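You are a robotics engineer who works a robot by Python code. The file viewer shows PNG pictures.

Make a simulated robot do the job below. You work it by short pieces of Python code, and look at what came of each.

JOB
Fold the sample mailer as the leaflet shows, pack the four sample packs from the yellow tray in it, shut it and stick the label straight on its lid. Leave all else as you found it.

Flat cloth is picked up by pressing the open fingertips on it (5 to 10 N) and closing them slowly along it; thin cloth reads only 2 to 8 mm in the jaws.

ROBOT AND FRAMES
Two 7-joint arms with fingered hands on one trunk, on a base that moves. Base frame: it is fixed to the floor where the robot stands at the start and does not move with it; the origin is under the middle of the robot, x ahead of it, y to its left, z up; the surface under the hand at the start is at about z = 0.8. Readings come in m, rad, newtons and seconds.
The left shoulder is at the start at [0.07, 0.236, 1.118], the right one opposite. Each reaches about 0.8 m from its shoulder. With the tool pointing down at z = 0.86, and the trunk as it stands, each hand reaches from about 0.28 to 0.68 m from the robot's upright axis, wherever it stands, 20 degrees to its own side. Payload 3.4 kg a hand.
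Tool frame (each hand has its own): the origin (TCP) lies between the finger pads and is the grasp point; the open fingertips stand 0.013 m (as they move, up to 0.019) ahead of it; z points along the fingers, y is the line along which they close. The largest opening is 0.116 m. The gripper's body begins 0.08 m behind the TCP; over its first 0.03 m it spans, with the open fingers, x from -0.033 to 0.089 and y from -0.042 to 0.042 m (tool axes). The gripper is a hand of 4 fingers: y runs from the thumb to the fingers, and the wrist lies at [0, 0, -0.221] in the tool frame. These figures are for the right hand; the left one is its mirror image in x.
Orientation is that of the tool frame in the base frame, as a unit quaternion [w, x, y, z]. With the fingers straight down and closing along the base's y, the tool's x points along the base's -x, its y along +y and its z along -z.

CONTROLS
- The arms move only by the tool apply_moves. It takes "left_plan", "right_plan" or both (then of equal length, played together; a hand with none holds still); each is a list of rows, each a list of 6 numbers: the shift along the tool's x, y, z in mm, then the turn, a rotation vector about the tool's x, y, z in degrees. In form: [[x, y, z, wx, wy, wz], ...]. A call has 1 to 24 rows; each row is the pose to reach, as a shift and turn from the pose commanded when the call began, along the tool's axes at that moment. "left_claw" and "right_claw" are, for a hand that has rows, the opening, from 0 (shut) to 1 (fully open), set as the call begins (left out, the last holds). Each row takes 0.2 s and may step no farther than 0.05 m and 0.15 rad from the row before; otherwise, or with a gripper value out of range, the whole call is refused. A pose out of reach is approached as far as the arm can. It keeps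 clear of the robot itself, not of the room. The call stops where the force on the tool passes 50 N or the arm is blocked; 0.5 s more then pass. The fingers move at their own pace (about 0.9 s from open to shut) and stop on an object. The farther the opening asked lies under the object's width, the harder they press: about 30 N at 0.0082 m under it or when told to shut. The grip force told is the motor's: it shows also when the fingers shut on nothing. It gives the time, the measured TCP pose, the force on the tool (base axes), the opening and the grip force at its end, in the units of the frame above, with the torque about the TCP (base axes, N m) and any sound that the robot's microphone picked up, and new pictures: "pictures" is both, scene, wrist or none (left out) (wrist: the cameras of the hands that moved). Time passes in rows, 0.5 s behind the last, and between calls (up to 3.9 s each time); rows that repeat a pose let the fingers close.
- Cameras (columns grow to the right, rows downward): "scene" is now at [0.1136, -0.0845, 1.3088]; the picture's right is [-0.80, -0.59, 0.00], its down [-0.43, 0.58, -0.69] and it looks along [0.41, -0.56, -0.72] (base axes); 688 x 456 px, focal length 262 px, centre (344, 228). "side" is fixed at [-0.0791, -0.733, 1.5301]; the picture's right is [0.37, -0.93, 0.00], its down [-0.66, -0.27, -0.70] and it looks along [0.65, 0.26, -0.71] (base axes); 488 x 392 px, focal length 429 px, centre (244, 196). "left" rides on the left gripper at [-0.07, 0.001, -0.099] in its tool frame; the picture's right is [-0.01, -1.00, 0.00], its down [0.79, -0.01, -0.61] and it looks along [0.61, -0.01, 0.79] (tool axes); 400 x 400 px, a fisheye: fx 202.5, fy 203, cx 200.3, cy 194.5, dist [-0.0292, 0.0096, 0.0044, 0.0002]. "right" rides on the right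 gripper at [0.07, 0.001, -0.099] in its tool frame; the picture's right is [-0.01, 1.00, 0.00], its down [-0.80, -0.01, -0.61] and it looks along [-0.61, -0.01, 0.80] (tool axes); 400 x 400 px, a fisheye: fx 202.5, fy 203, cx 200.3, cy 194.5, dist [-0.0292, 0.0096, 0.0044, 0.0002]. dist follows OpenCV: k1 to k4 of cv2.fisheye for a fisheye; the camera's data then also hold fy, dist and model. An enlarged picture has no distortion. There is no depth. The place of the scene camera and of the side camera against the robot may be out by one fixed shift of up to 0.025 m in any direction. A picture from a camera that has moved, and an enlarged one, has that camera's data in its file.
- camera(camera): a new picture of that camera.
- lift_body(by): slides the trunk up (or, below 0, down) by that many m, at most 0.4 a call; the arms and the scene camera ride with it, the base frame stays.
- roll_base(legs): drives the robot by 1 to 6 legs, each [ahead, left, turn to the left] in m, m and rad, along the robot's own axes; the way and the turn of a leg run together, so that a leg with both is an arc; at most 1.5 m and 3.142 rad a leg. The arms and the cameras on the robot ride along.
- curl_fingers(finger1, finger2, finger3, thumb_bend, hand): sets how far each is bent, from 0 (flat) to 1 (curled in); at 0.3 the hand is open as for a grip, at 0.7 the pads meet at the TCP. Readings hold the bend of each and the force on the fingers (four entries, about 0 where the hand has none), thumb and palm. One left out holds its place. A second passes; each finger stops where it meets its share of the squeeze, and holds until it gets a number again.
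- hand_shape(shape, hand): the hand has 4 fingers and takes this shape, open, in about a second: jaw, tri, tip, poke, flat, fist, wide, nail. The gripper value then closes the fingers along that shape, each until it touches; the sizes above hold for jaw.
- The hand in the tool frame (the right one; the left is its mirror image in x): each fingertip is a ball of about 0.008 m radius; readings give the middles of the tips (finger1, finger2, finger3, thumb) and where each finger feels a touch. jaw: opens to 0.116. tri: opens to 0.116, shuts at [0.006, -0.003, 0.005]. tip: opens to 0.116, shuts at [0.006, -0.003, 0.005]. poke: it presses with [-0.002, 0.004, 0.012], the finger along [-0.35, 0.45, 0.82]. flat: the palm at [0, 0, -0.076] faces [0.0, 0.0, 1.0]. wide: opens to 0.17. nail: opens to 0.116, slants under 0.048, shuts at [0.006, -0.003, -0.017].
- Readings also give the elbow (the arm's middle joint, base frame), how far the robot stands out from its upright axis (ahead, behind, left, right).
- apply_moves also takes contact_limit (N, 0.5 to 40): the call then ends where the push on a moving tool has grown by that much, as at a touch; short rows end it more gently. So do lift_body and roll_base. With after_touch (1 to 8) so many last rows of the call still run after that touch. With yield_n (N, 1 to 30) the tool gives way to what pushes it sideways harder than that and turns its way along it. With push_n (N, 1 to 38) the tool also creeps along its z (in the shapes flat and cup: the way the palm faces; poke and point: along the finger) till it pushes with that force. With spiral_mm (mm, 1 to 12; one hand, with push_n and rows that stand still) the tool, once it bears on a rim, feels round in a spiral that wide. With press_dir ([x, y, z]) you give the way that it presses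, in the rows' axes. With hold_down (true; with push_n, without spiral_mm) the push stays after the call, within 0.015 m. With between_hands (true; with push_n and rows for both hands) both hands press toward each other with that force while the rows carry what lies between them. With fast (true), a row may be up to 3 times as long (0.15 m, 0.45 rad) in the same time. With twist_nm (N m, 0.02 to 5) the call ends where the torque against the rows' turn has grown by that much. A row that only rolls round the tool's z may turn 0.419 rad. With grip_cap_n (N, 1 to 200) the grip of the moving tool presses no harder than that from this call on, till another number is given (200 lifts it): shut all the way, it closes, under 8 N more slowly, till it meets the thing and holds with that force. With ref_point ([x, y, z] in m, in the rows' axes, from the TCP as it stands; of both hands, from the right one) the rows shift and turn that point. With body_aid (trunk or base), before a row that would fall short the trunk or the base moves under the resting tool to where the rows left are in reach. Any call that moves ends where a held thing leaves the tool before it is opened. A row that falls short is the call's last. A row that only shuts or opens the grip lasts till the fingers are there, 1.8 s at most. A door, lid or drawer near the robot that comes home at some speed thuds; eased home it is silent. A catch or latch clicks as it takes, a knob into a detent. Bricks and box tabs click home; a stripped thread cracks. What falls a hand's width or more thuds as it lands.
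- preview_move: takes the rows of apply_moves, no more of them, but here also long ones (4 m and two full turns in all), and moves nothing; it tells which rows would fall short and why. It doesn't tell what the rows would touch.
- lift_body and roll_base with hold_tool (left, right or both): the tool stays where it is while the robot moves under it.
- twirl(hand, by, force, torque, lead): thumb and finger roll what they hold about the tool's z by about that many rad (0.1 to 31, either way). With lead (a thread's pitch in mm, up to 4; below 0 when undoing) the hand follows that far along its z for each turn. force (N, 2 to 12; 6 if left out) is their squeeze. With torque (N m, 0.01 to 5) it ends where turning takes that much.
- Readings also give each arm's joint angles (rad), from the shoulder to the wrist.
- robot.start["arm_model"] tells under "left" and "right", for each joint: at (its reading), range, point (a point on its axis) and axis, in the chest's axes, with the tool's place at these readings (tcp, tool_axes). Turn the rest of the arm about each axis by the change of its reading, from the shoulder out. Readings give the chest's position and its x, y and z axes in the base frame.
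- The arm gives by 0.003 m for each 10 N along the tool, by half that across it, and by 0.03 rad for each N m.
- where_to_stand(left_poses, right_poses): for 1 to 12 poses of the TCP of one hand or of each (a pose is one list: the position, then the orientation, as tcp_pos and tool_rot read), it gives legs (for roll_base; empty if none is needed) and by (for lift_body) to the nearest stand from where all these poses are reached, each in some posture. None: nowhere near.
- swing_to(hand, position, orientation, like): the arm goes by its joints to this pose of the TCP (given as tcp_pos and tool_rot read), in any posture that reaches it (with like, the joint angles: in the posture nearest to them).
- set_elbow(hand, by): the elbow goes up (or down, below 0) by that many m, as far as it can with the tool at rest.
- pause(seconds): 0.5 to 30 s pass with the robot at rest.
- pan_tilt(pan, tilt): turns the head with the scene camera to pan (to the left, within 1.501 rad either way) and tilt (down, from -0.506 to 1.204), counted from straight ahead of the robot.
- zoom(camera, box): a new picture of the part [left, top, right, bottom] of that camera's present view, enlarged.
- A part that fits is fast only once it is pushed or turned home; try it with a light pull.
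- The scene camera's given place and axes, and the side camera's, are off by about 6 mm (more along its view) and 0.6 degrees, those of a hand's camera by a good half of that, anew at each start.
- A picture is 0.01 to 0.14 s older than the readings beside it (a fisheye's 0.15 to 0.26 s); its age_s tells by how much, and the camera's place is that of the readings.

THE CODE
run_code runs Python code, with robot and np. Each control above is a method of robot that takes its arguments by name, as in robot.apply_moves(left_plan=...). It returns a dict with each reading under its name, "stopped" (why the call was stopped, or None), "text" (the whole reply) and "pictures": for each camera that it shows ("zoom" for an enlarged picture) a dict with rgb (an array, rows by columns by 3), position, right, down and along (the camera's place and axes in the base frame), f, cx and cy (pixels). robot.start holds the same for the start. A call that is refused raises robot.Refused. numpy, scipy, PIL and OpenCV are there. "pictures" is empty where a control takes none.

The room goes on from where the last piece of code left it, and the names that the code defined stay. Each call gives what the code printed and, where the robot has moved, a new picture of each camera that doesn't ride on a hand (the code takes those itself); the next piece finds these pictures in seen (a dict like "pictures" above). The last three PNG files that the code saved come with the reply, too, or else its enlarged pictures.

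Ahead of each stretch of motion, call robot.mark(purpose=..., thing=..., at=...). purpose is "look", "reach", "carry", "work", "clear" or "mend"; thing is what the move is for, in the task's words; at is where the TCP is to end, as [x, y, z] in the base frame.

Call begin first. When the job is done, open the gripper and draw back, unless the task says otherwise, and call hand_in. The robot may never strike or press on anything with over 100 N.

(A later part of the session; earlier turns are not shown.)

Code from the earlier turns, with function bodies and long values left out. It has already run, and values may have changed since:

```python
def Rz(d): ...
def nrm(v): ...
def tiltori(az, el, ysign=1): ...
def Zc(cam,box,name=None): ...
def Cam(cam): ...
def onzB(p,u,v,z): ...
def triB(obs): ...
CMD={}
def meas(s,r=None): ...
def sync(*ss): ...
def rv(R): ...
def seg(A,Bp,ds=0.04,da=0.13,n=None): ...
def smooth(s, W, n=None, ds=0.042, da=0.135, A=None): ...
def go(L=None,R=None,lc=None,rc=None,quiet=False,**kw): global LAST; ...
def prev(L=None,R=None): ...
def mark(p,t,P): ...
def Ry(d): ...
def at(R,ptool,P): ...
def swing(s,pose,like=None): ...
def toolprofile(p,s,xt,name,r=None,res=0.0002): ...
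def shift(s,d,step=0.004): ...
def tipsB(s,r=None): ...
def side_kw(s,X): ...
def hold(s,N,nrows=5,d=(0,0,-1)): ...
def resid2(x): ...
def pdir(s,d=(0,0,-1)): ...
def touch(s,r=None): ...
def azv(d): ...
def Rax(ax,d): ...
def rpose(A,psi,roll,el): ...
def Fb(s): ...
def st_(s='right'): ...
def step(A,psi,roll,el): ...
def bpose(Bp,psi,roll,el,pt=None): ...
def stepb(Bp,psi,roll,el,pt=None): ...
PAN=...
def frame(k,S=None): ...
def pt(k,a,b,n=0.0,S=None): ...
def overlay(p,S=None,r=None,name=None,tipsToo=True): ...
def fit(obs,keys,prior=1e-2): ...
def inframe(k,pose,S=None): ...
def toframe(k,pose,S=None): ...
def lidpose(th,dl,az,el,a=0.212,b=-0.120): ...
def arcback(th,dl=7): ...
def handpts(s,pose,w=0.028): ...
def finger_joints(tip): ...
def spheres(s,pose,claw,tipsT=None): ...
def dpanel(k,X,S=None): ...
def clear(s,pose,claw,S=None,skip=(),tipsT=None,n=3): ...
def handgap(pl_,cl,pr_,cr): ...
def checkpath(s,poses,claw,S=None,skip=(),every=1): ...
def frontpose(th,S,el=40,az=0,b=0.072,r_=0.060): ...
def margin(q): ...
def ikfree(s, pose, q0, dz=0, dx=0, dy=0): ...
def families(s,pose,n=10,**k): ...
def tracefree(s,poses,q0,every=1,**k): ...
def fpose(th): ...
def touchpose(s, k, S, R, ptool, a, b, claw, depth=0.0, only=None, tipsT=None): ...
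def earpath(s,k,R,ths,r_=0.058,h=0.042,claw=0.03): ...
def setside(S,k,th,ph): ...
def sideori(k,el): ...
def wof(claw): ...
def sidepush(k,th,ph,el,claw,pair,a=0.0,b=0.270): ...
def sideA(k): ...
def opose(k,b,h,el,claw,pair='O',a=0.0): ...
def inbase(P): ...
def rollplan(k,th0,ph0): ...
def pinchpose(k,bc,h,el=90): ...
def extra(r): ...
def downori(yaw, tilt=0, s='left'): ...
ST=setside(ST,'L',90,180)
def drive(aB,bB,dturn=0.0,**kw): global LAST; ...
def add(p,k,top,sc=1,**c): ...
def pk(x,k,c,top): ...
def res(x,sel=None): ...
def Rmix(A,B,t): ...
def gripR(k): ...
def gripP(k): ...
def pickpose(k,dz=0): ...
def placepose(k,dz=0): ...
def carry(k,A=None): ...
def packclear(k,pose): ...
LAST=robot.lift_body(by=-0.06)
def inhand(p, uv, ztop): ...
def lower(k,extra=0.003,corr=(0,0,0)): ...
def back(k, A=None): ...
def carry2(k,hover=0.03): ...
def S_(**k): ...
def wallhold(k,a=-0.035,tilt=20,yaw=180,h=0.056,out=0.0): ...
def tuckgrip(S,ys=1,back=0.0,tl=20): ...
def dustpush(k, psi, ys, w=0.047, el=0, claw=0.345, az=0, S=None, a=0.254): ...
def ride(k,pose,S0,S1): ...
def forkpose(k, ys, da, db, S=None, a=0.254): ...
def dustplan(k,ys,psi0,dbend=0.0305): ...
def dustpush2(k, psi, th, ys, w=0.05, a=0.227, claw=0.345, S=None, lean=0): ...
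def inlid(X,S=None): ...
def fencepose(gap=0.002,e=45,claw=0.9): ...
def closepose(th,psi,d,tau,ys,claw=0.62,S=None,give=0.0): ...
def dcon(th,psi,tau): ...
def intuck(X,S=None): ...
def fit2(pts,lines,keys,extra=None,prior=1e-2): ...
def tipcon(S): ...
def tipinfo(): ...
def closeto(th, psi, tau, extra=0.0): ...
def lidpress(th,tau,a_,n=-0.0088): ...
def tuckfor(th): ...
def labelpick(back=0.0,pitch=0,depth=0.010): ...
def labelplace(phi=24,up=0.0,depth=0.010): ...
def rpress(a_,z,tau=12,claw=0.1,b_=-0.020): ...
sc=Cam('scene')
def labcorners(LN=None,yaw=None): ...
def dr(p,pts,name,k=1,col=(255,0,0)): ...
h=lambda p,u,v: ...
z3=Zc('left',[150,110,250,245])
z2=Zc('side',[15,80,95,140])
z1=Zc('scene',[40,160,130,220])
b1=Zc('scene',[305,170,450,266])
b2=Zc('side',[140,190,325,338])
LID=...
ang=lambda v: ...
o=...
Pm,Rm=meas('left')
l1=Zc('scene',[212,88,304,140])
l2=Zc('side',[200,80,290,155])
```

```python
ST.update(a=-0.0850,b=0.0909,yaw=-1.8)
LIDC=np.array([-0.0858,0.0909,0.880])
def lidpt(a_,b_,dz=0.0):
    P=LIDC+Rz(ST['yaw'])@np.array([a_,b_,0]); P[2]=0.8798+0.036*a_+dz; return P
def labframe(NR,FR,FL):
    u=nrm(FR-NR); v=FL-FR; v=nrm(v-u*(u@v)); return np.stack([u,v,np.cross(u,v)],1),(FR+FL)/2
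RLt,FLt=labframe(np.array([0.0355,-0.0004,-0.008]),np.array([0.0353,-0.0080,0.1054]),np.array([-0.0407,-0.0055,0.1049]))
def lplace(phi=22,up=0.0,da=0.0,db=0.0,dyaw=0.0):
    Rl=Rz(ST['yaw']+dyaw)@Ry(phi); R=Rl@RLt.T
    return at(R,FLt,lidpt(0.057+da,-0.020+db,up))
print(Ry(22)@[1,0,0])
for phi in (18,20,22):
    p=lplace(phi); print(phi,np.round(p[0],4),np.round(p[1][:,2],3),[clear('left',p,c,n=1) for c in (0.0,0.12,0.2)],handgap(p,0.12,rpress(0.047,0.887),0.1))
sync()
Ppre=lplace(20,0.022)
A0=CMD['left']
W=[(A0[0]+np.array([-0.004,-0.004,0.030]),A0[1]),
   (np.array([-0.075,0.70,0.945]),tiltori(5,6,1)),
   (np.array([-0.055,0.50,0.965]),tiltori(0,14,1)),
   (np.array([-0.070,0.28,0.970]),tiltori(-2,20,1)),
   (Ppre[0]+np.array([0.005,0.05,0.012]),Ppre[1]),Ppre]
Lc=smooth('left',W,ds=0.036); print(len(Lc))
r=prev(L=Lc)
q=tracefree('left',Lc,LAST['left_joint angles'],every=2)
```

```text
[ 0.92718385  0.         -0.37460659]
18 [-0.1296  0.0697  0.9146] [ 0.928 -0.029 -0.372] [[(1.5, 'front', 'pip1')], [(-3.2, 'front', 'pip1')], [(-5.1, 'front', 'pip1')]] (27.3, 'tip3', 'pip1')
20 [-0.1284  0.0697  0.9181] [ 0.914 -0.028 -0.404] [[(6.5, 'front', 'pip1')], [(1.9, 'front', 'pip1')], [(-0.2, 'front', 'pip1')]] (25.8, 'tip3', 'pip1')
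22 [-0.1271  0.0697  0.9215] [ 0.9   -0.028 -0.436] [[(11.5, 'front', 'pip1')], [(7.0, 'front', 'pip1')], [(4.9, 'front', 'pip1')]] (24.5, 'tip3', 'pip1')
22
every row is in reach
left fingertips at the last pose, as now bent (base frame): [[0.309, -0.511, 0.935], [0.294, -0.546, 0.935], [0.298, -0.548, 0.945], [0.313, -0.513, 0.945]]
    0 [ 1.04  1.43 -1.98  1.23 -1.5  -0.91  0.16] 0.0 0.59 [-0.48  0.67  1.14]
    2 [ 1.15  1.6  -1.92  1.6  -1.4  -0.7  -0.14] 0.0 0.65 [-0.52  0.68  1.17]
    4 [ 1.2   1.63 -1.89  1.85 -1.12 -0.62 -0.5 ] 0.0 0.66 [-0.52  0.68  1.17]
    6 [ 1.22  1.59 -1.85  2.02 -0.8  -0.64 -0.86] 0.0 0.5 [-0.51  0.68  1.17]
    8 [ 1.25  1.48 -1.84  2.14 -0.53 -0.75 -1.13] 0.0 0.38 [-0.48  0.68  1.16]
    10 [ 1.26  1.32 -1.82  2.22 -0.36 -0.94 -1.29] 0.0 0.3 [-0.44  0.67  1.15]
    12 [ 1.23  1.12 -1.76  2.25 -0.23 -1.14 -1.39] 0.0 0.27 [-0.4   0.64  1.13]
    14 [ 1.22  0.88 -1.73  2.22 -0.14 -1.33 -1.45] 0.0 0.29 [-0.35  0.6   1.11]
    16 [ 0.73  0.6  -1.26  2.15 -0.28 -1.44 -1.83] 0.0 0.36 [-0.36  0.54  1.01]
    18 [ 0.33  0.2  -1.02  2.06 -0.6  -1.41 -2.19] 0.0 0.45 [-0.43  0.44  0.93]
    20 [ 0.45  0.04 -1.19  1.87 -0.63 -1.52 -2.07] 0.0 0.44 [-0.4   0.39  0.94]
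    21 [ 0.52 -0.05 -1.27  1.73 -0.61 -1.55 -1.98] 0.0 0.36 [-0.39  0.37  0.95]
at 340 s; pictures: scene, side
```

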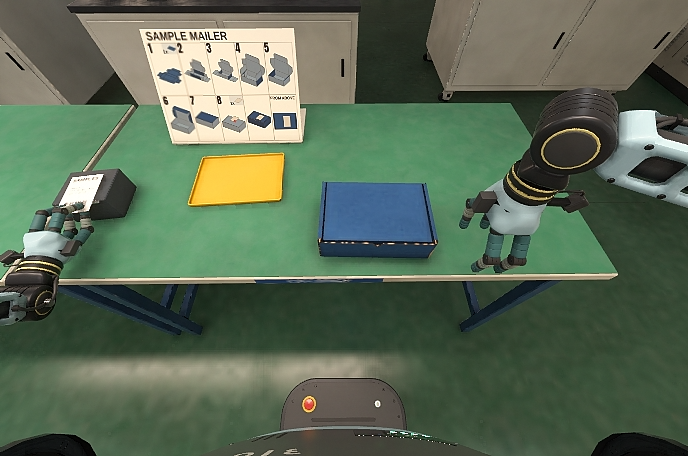

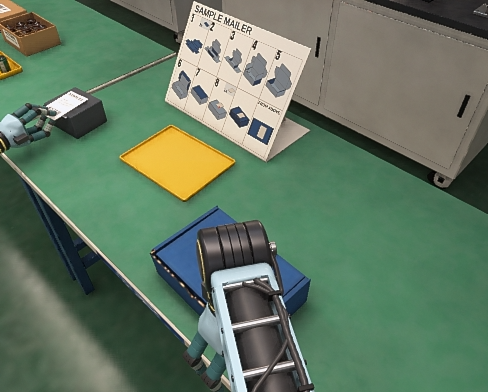

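```python
print('leaflet foot',onzB(sc,172,144,0.8),onzB(sc,303,143,0.8))
Ppre=lplace(23,0.020)
W[-2]=(Ppre[0]+np.array([0.005,0.05,0.010]),Ppre[1]); W[-1]=Ppre
Lc=smooth('left',W,ds=0.036)
Rh=rpress(0.052,0.945,b_=-0.024)
B0=CMD['right']
Rc=smooth('right',[(np.array([-0.12,-0.04,0.985]),Rmix(B0[1],Rh[1],0.5)),Rh],n=12)
Rc=[B0]*6+Rc; Rc=Rc+[Rc[-1]]*(len(Lc)-len(Rc)); print(len(Lc),len(Rc))
def labpts(p):
    o=[]
    for u in np.linspace(0,0.114,7):
        for v in (-0.038,-0.019,0,0.019,0.038): o.append(p[0]+p[1]@(FLt+RLt@np.array([-u,v,0])))
    return np.array(o)
for i,(pl,pr) in enumerate(zip(Lc,Rc)):
    n2,X2,r2=spheres('right',pr,0.3); Lq=labpts(pl)
    g=(np.linalg.norm(Lq[:,None]-X2[None],axis=-1)-r2).min()
    if i%2==0 or i>17: print(i,np.round(pl[0],3),'far',np.round(Lq[2],3),handgap(pl,0,pr,0.3),round(g*1000),clear('left',pl,0,n=1),clear('right',pr,0.3,n=1))
r=prev(L=Lc,R=Rc)
q=tracefree('right',Rc,LAST['right_joint angles'],every=4)
```

```text
leaflet foot [0.25519547 0.72750254 0.8       ] [0.2560101  0.29678829 0.8       ]
22 22
0 [-0.082  0.791  0.91 ] far [0.022 0.807 0.916] (738.6, 'wrist', 'box') 794 [(63.0, 'table', 'pip1')] [(81.5, 'sideR', 'tip2')]
2 [-0.077  0.727  0.94 ] far [0.027 0.739 0.938] (673.9, 'wrist', 'box') 728 [(95.2, 'table', 'pip1')] [(81.5, 'sideR', 'tip2')]
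4 [-0.07   0.656  0.952] far [0.034 0.666 0.944] (606.9, 'wrist', 'box') 659 [(109.6, 'table', 'pip1')] [(81.5, 'sideR', 'tip2')]
6 [-0.061  0.586  0.96 ] far [0.043 0.593 0.947] (541.5, 'wrist', 'box') 586 [(119.1, 'table', 'pip1')] [(81.7, 'sideR', 'tip2')]
8 [-0.055  0.516  0.964] far [0.049 0.519 0.947] (463.7, 'box', 'box') 501 [(125.7, 'table', 'pip1')] [(87.6, 'sideR', 'tip1')]
10 [-0.056  0.446  0.967] far [0.047 0.447 0.945] (380.8, 'box', 'box') 412 [(129.7, 'table', 'pip1')] [(88.6, 'innerR', 'tip1')]
12 [-0.06   0.375  0.969] far [0.042 0.376 0.944] (293.9, 'box', 'box') 319 [(133.1, 'table', 'pip1')] [(86.1, 'sideR', 'tip0')]
14 [-0.067  0.305  0.97 ] far [0.034 0.305 0.942] (206.4, 'box', 'box') 221 [(81.5, 'sideL', 'pip1')] [(80.6, 'lid', 'tip1')]
16 [-0.08   0.237  0.968] far [0.02  0.236 0.936] (119.3, 'pip2', 'box') 128 [(54.6, 'spineL', 'pip1')] [(68.6, 'lid', 'tip1')]
18 [-0.107  0.171  0.961] far [-0.008  0.17   0.923] (54.3, 'tip2', 'pip1') 42 [(52.8, 'lid', 'pip1')] [(61.1, 'lid', 'tip0')]
19 [-0.118  0.138  0.956] far [-0.02   0.137  0.916] (35.4, 'tip2', 'pip1') 20 [(46.8, 'front', 'pip1')] [(61.1, 'lid', 'tip0')]
20 [-0.123  0.104  0.951] far [-0.026  0.104  0.909] (32.0, 'dip2', 'pip1') 23 [(41.4, 'front', 'pip1')] [(61.1, 'lid', 'tip0')]
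21 [-0.126  0.07   0.943] far [-0.029  0.069  0.902] (35.6, 'dip3', 'pip1') 31 [(33.8, 'front', 'pip1')] [(61.1, 'lid', 'tip0')]
every row is in reach
left fingertips at the last pose, as now bent (base frame): [[0.31, -0.511, 0.938], [0.295, -0.546, 0.939], [0.3, -0.548, 0.948], [0.315, -0.514, 0.948]]
right fingertips at the last pose, as now bent (base frame): [[0.351, -0.573, 0.947], [0.367, -0.539, 0.947], [0.445, -0.574, 0.966], [0.43, -0.608, 0.967]]
    0 [ 1.96  1.17 -1.98  2.21  1.69 -1.46 -2.11] 0.0 0.3 [-0.41 -0.31  1.23]
    4 [ 1.97  1.17 -1.98  2.21  1.69 -1.46 -2.11] 0.0 0.3 [-0.41 -0.31  1.23]
    8 [ 1.96  1.   -1.97  1.99  1.7  -1.41 -2.17] 0.0 0.53 [-0.38 -0.28  1.24]
    12 [ 1.91  0.76 -1.95  1.72  1.7  -1.33 -2.2 ] 0.0 0.62 [-0.33 -0.24  1.25]
    16 [ 1.74  0.49 -1.82  1.43  1.58 -1.32 -2.18] 0.0 0.69 [-0.29 -0.17  1.22]
    20 [ 1.68  0.42 -1.76  1.35  1.53 -1.33 -2.18] 0.0 0.68 [-0.28 -0.15  1.21]
    21 [ 1.68  0.42 -1.76  1.35  1.53 -1.33 -2.18] 0.0 0.68 [-0.28 -0.15  1.21]
at 340 s; pictures: scene, side
```

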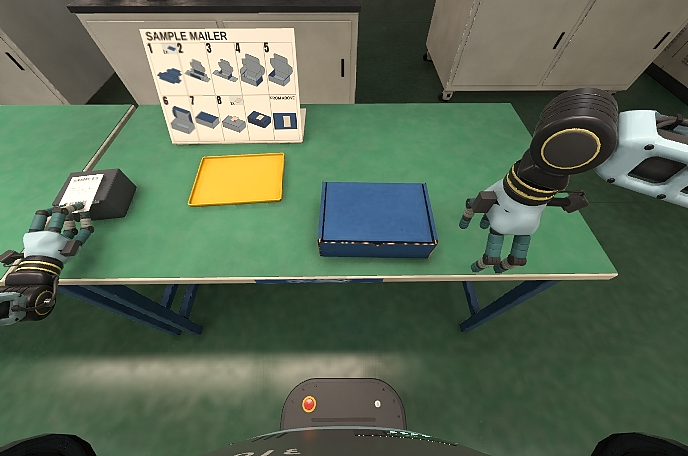

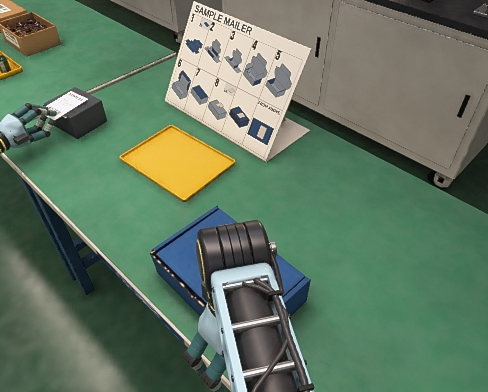

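```python
Lc=[(A0[0]+np.array([-0.002,0,0.012]),A0[1])]+Lc
Rc=smooth('right',[(np.array([-0.12,-0.04,0.985]),Rmix(B0[1],Rh[1],0.5)),Rh],n=18)
mark('carry','label',Ppre[0])
r=go(L=Lc,R=Rc,rc=0.1)
print(meas('left')[0]-Ppre[0],np.degrees(rv(meas('left')[1].T@Ppre[1])),meas('right')[0]-Rh[0])
print(LAST['left_fingertips'],LAST['left_joint angles'])
b1=Zc('scene',[305,170,450,266]); dr(b1,labpts(meas('left'))[[0,4,30,34]],'b1.png',2)
pR=Cam('right'); dr(pR,labpts(meas('left'))[[0,4,30,34]],'pR.png',2)
pL=Cam('left'); dr(pL,labpts(meas('left'))[[0,4,30,34]],'pL.png',2)
```

```text
t 346.1 stopped None
left P [-0.1257  0.0715  0.9443] z [ 0.89 -0.03 -0.45] y [-0.45  0.04 -0.89] F [-0.2  0.3 -1.1] w 0.0 g 12.1 ff [10.1, 11.3, 11.2, 0.0, 10.3, 0.1]
right P [-0.0215  0.0639  0.961 ] z [ 0.21 -0.01 -0.98] y [-0.98  0.03 -0.21] F [ 0.3 -0.1 -0.2] w 0.0117 g 0.1 ff [0.2, 0.1, 0.0, 0.1, 0.0, 0.1]
  > left joints allow a turn about the tool's z of: [2.269, -3.142]
  > right joints allow a turn about the tool's z of: [5.236, -0.698]
[0.00074739 0.00188138 0.00107862] [-0.17260935 -0.11364558  0.38323082] [-0.00022306 -0.00099618  0.00024008]
[[-0.0198, 0.0069, 0.0047], [0.0183, 0.0048, 0.0044], [0.0193, -0.0055, 0.0035], [-0.0185, -0.0034, 0.0049]] [1.227, 0.005, -1.761, 1.766, 0.113, -1.717, -1.398]
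b1.png (1376, 912)
pR.png (800, 800)
pL.png (800, 800)
at 346 s; pictures: scene, side, b1.png, pR.png, pL.png
```

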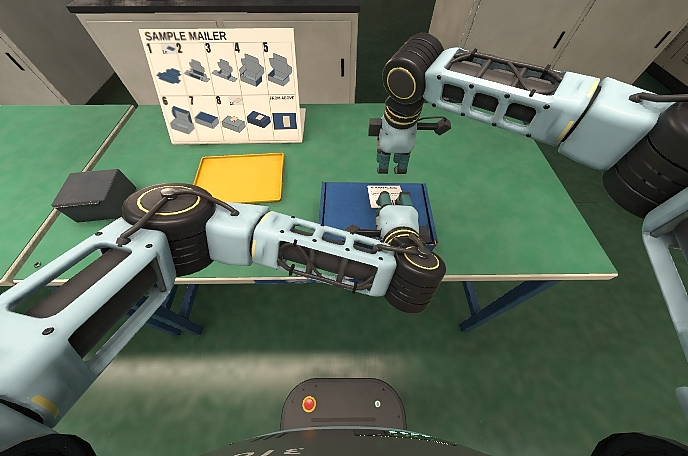

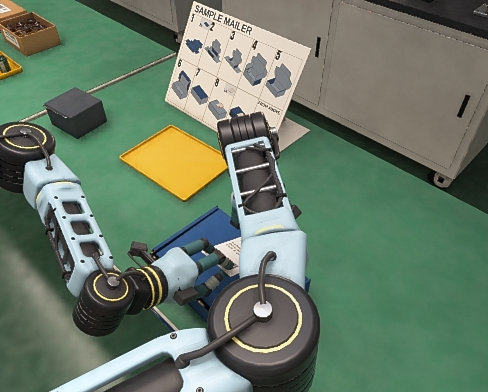

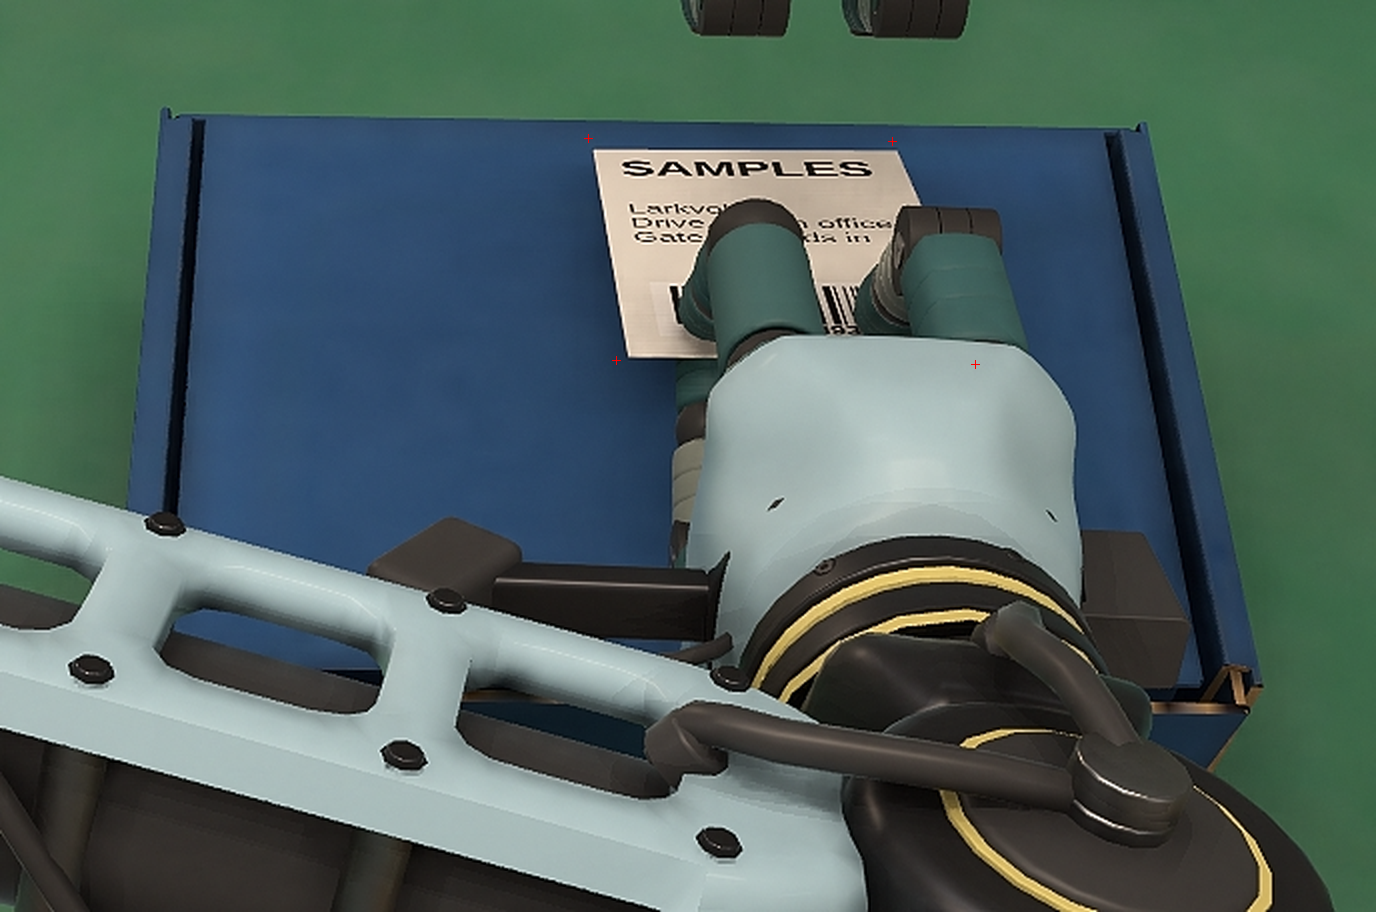

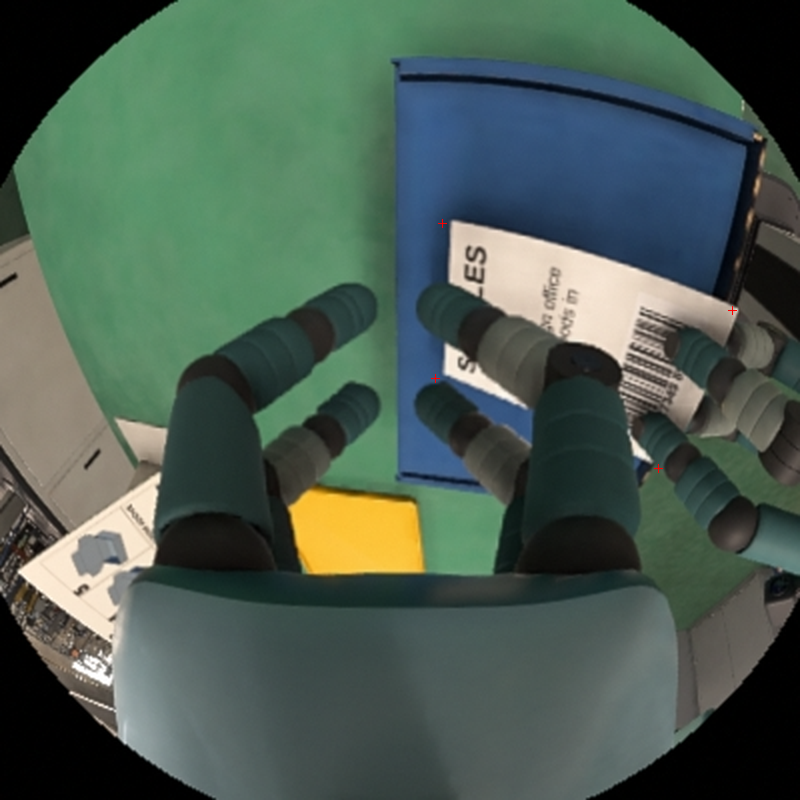

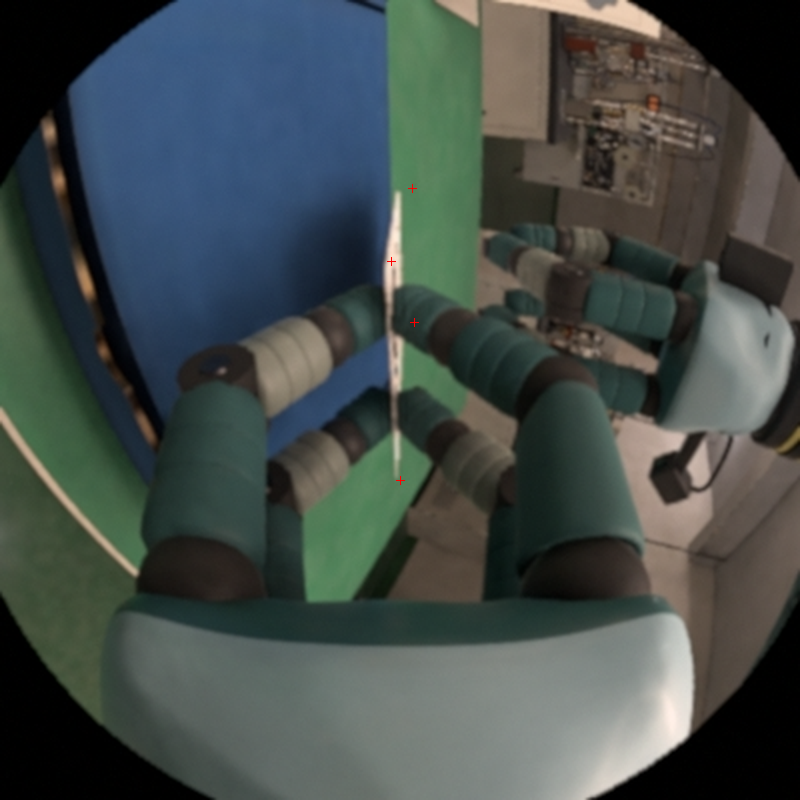

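```python
zr=Zc('right',[190,90,380,245]); dr(zr,labpts(meas('left'))[[0,4,30,34]],'zr.png',2)
pR=Cam('right'); dr(pR,[lidpt(0.0825,0.118),lidpt(0.0825,-0.118),lidpt(-0.0825,-0.118)],'pR.png',3)
zl=Zc('left',[150,80,250,250]); dr(zl,labpts(meas('left'))[[0,4,30,34]],'zl.png',2)
b1=Zc('scene',[305,170,450,266])
```

```text
zr.png (800, 800)
pR.png (1200, 1200)
zl.png (800, 800)
at 346 s; pictures: zr.png, pR.png, zl.png
```

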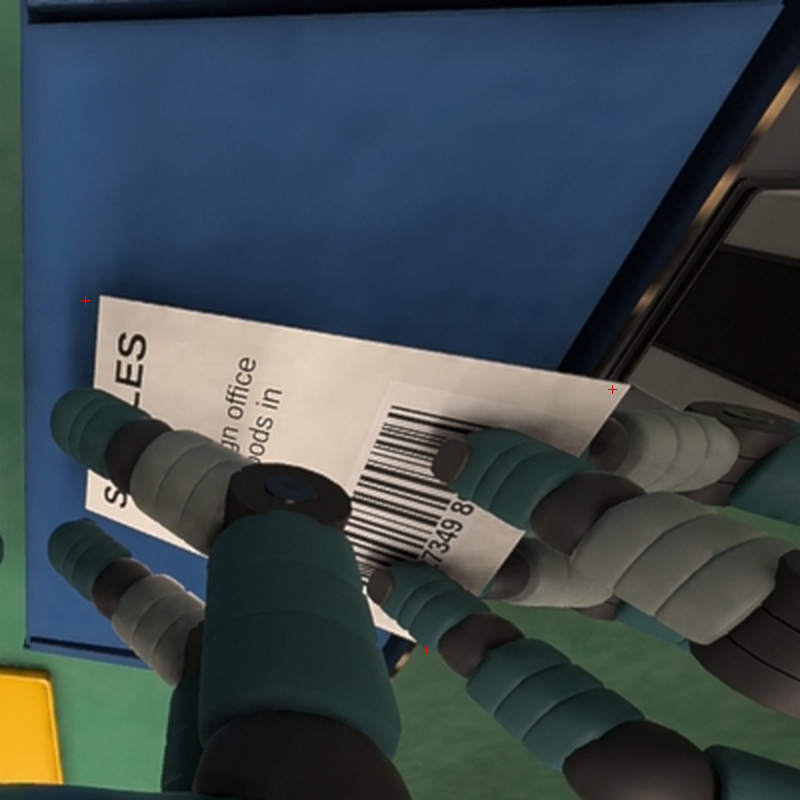

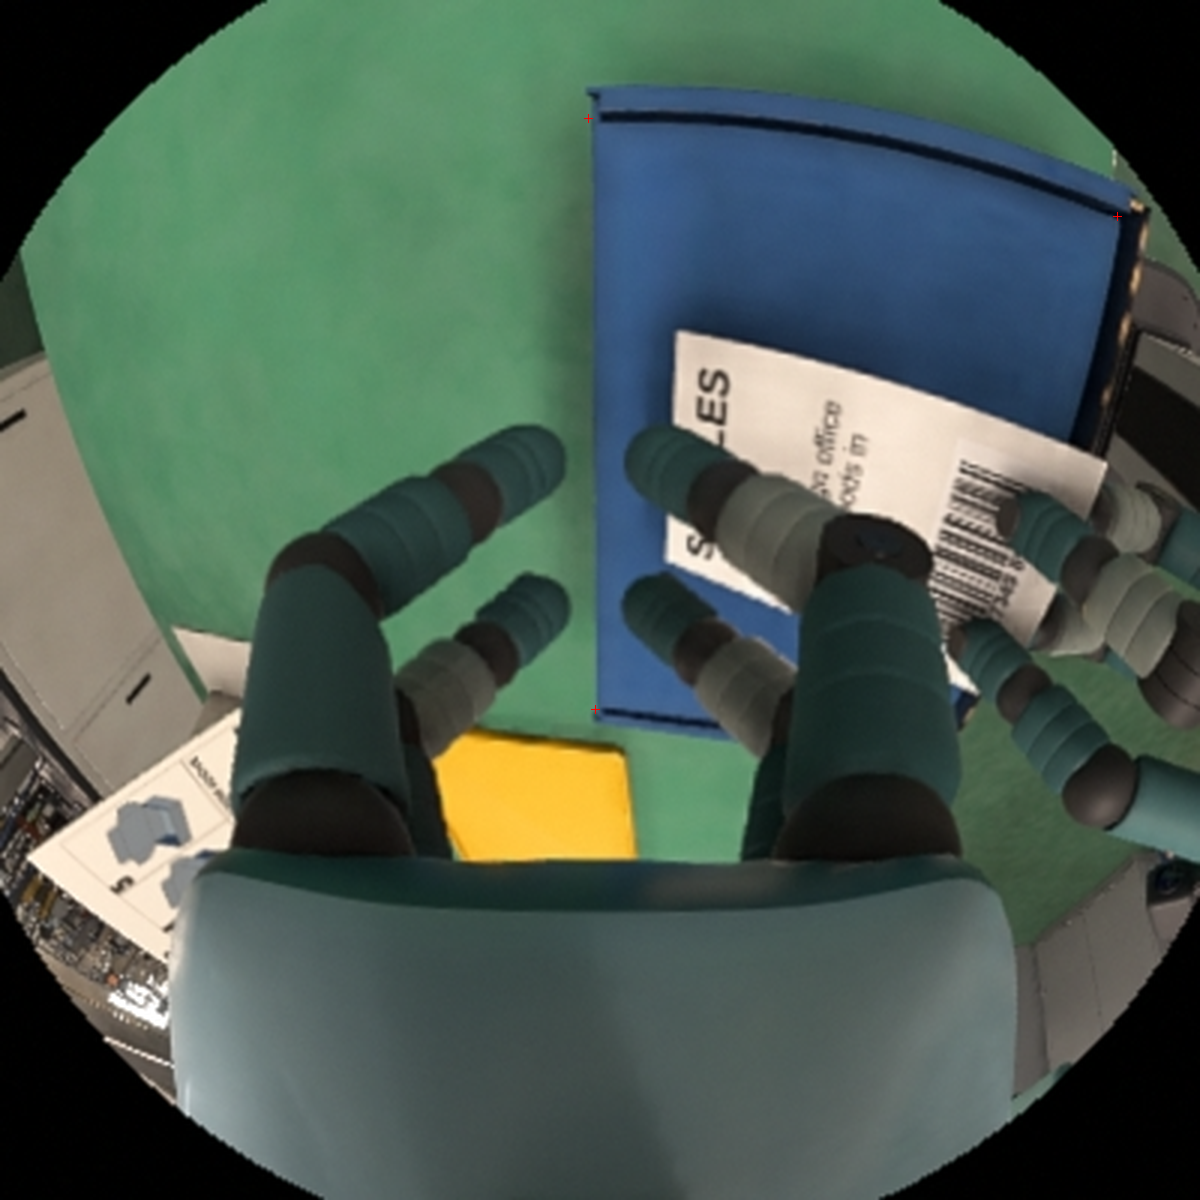

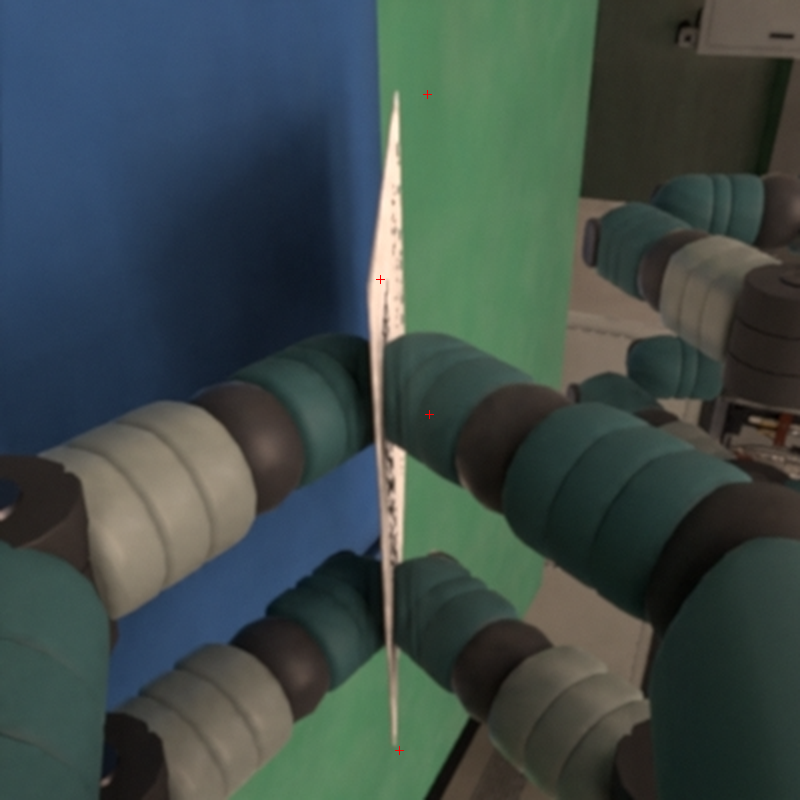

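```python
dr(b1,[],'b1.png',2)
lab={'FL':[h(b1,594,150),h(zr,86,510),h(zl,397,91)],'FR':[h(b1,897,151),h(zr,100,295)],'NL':[h(b1,628,357),h(zr,417,643),h(zl,368,287)],'NR':[h(zr,631,384),h(zl,394,746)]}
lid={'BL':[h(b1,205,119),h(zr,31,637)],'BR':[h(b1,1105,132),h(zr,30,24)],'FR':[h(b1,1200,684),h(zr,783,3)]}
XL={};XD={}
for k,o in lab.items():
    XL[k],e=triB(o); print('lab',k,XL[k],e, triB(o[:2])[0])
for k,o in lid.items():
    XD[k],e=triB(o); print('lid',k,XD[k],e)
print('lid yaw back',ang(XD['BL']-XD['BR'])-90,'right',ang(XD['BR']-XD['FR']))
print('lab yaw far',ang(XL['FL']-XL['FR'])-90,'left',ang(XL['FL']-XL['NL']),'right',ang(XL['FR']-XL['NR']))
print(np.linalg.norm(XL['FL']-XL['NL']),np.linalg.norm(XL['FL']-XL['FR']),np.linalg.norm(XL['FR']-XL['NR']))
Pm,Rm=meas('left')
for k in XL: print(k,np.round(Rm.T@(XL[k]-Pm),4))
```

```text
b1.png (1376, 912)
lab FL [-0.0308  0.1088  0.8994] [array([-3. ,  4.1]), array([-1. , -0.5]), array([4.3, 3. ])] [-0.0316  0.1073  0.9027]
lab FR [-0.0334  0.0318  0.9036] [array([0.6, 0.4]), array([-0.5,  0.7])] [-0.0334  0.0318  0.9036]
lab NL [-0.1303  0.1105  0.9454] [array([-2.1,  0.4]), array([ 0.9, -1.6]), array([ 3.9, -0. ])] [-0.1301  0.1102  0.9462]
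lab NR [-0.1359  0.0361  0.9473] [array([-5.9,  1.8]), array([-0. ,  4.8])] [-0.1359  0.0361  0.9473]
lid BL [-0.0028  0.206   0.8836] [array([0.9, 2.1]), array([-0.9,  0.8])]
lid BR [-0.0119 -0.0276  0.8871] [array([-0.2, -0.1]), array([-0. , -0.2])]
lid FR [-0.1727 -0.0229  0.8778] [array([-1.1, -0.1]), array([ 1.3, -1.5])]
lid yaw back -2.230856554354972 right -1.674213406718232
lab yaw far -1.9339279133829592 left -0.9788276296805277 right -2.4022192584781026
0.10963183844121198 0.07715827888178946 0.11150977535624401
FL [-0.0404 -0.0009  0.1038]
FR [ 0.0365 -0.0065  0.1018]
NL [-0.0387  0.0026 -0.0058]
NR [ 0.0358  0.0005 -0.0094]
at 346 s; pictures: b1.png
```

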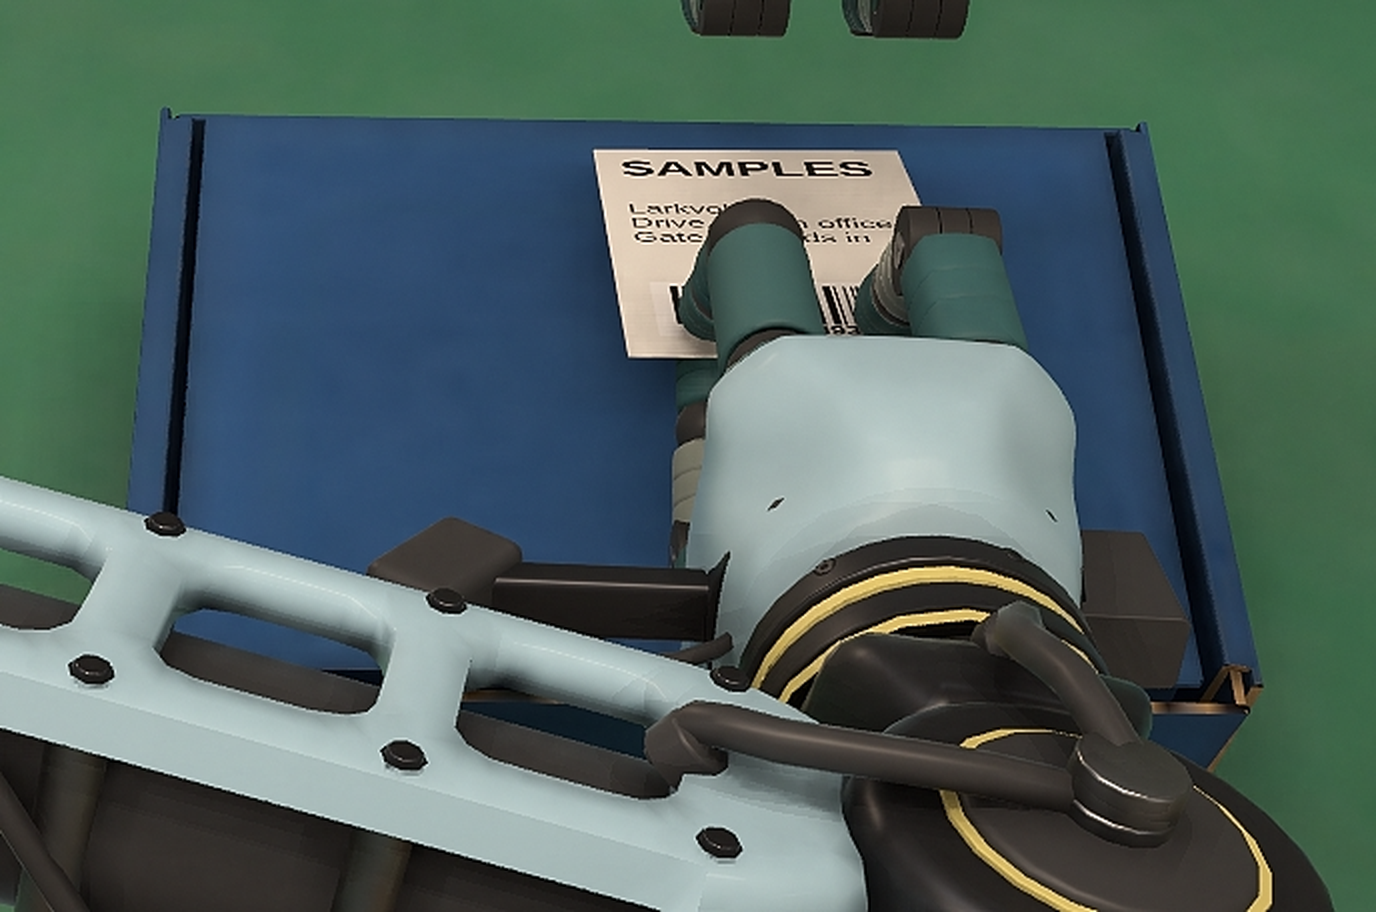

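```python
sync()
P,R=CMD['left']
Pd=(P+np.array([0.0018,-0.0008,-0.0185]),R)
Ld=seg(CMD['left'],Pd,n=5)
Rp=rpress(0.046,0.896,b_=-0.020)
Rd=seg(CMD['right'],Rp,n=6)
print([clear('left',Pd,c,n=1) for c in (0,0.12)],handgap(Pd,0.12,rpress(0.046,0.882),0.1),Rp[0])
mark('carry','label',Pd[0])
r=go(L=Ld,R=Rd)
print(meas('left')[0]-Pd[0],meas('right')[0]-Rp[0],tipsB('right'))
b1=Zc('scene',[305,170,450,266]); dr(b1,[lidpt(0.057,0.018),lidpt(0.057,-0.058)],'b1.png',2)
zr=Zc('right',[150,60,380,260]); dr(zr,[lidpt(0.057,0.018),lidpt(0.057,-0.058)],'zr.png',2)
zl=Zc('left',[150,80,250,250]); dr(zl,[lidpt(0.057,0.018),lidpt(0.057,-0.058)],'zl.png',2)
```

```text
[[(17.0, 'front', 'pip1')], [(12.3, 'front', 'pip1')]] (20.5, 'tip3', 'prox1') [-0.02719818  0.06907363  0.91175992]
t 347.8 stopped None
left P [-0.1236  0.0695  0.9257] z [ 0.89 -0.03 -0.45] y [-0.45  0.04 -0.89] F [ 0.  -0.3 -0.1] w 0.0 g 11.8 ff [10.3, 11.3, 11.3, 0.0, 10.2, 0.0]
right P [-0.0255  0.0696  0.9118] z [ 0.2   0.   -0.98] y [-0.98  0.04 -0.2 ] F [ 0.1 -0.6  0.1] w 0.0117 g 0.1 ff [0.1, 0.0, 0.1, 0.0, 0.1, 0.1]
  > left joints allow a turn about the tool's z of: [2.269, -3.316]
  > right joints allow a turn about the tool's z of: [5.236, -0.873]
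[ 0.00020084 -0.00119164 -0.0001    ] [1.69021125e-03 5.46490954e-04 4.00806630e-05] [[-0.03845822  0.0506492   0.90418848]
 [-0.03705685  0.08932511  0.90418773]
 [-0.01037489  0.08787935  0.91077504]
 [-0.0115683   0.05040284  0.91000237]]
b1.png (1376, 912)
zr.png (800, 800)
zl.png (800, 800)
at 348 s; pictures: scene, side, b1.png, zr.png, zl.png
```

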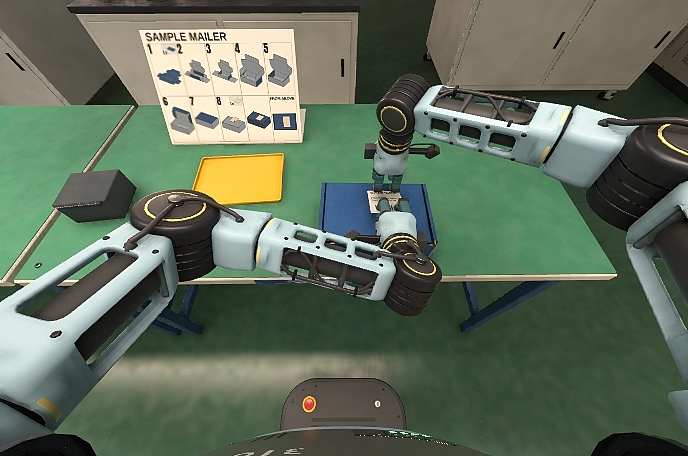

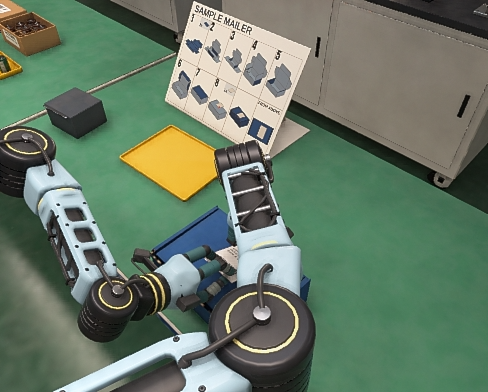

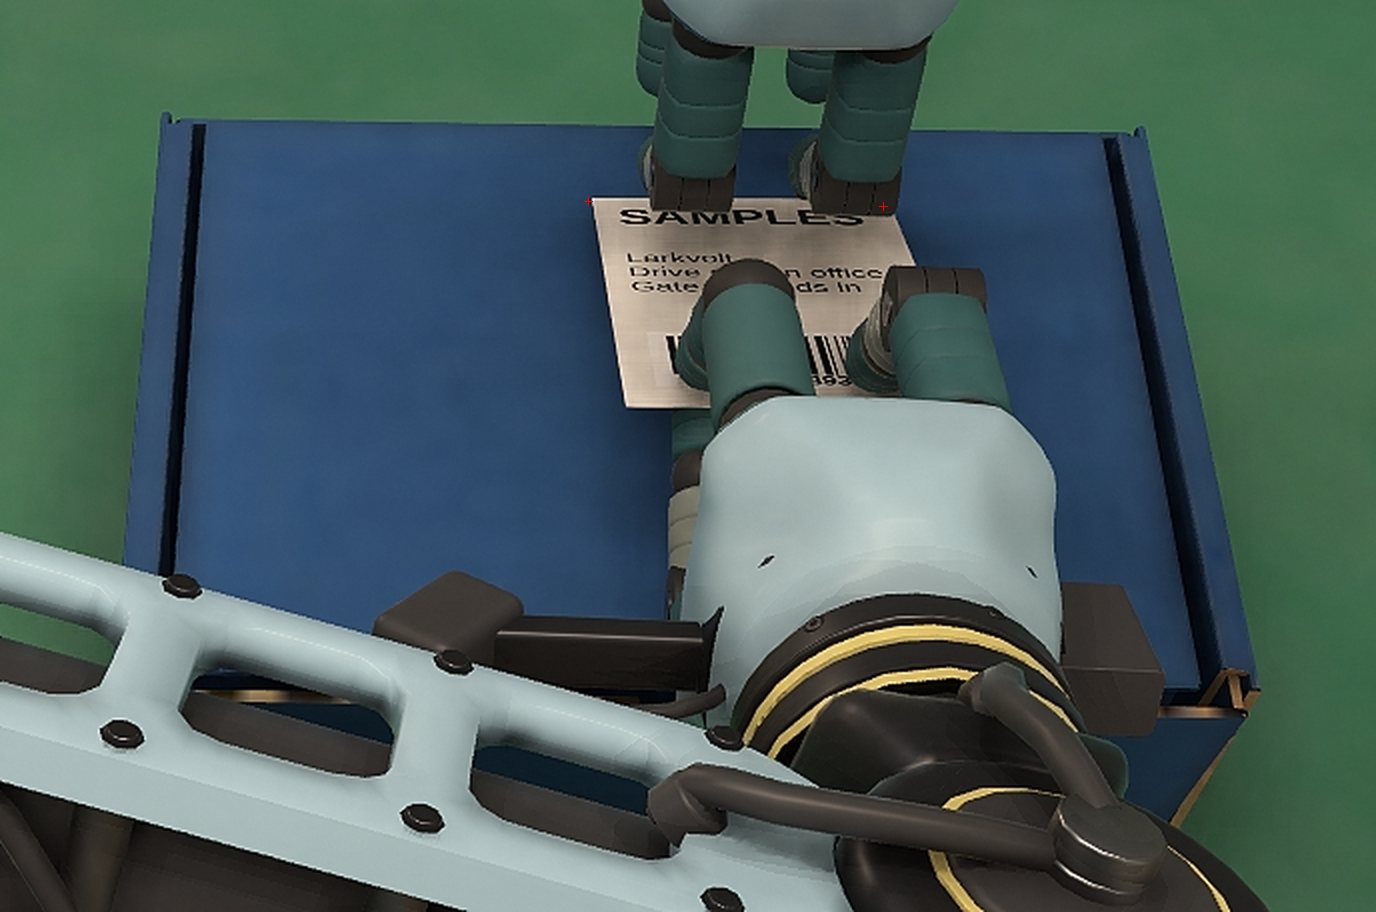

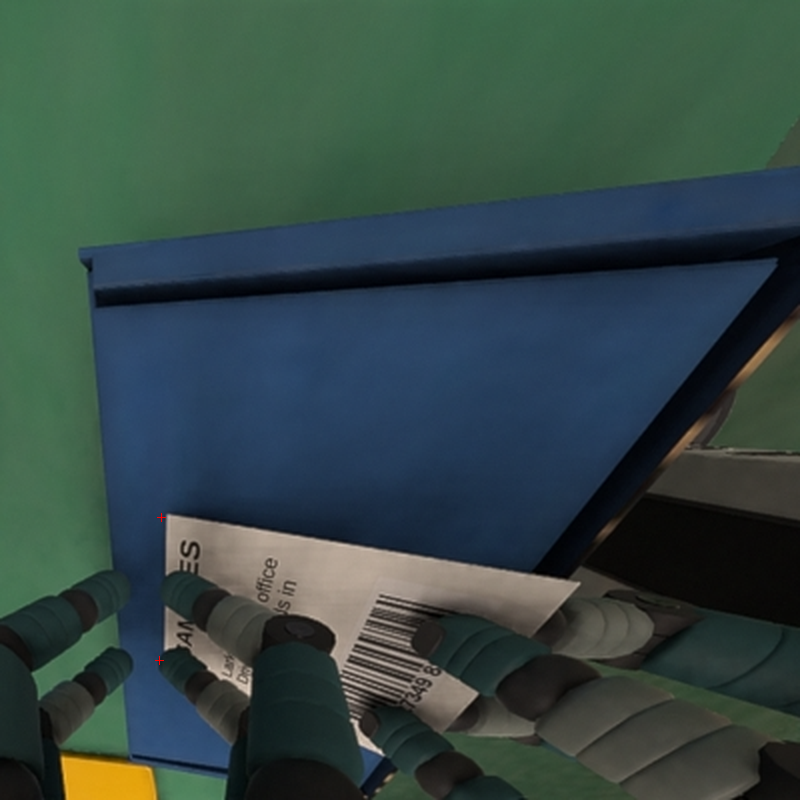

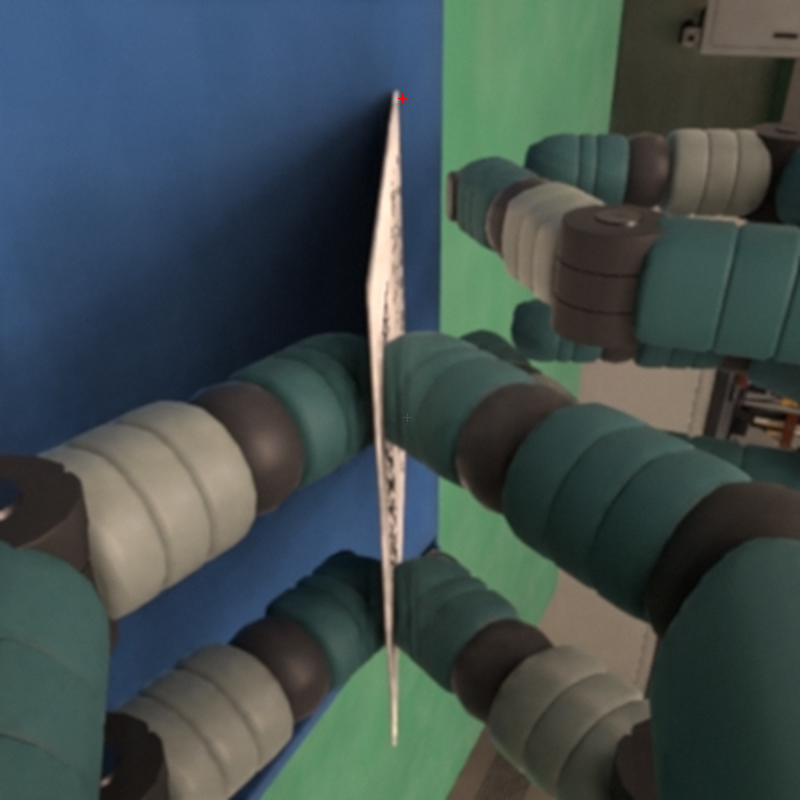

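```python
sync('right')
P,R=CMD['right']
mark('work','label',P+np.array([0,0,-0.010]))
Pq=(P+np.array([-0.0010,-0.0005,0]),R)
r=go(R=[Pq]*6,push_n=3,press_dir=pdir('right'),hold_down=True)
print(tipsB('right'))
b1=Zc('scene',[305,170,450,266]); dr(b1,[lidpt(0.057,0.018),lidpt(0.057,-0.058)],'b1.png',2)
zr=Zc('right',[150,60,380,260]); dr(zr,[lidpt(0.057,0.018),lidpt(0.057,-0.058)],'zr.png',2)
zl=Zc('left',[150,80,250,250]); dr(zl,[lidpt(0.057,0.018),lidpt(0.057,-0.058)],'zl.png',2)
```

```text
t 349.4 stopped None
left P [-0.1236  0.0696  0.9258] z [ 0.89 -0.03 -0.45] y [-0.45  0.04 -0.89] F [0.1 0.1 0.1] w 0.0 g 11.9 ff [10.2, 11.2, 11.2, 0.0, 10.3, 0.0]
right P [-0.0279  0.0686  0.9066] z [ 0.2   0.   -0.98] y [-0.98  0.04 -0.2 ] F [ 1.  -0.4  0.7] w 0.0117 g 0.1 ff [0.0, 0.0, 0.0, 0.0, 0.1, 0.0]
  > right joints allow a turn about the tool's z of: [5.236, -0.873]
[[-0.04086548  0.04966682  0.89898848]
 [-0.03946411  0.08834273  0.89898773]
 [-0.01278215  0.08689696  0.90557504]
 [-0.01397556  0.04942045  0.90480237]]
b1.png (1376, 912)
zr.png (800, 800)
zl.png (800, 800)
at 349 s; pictures: scene, side, b1.png, zr.png, zl.png
```

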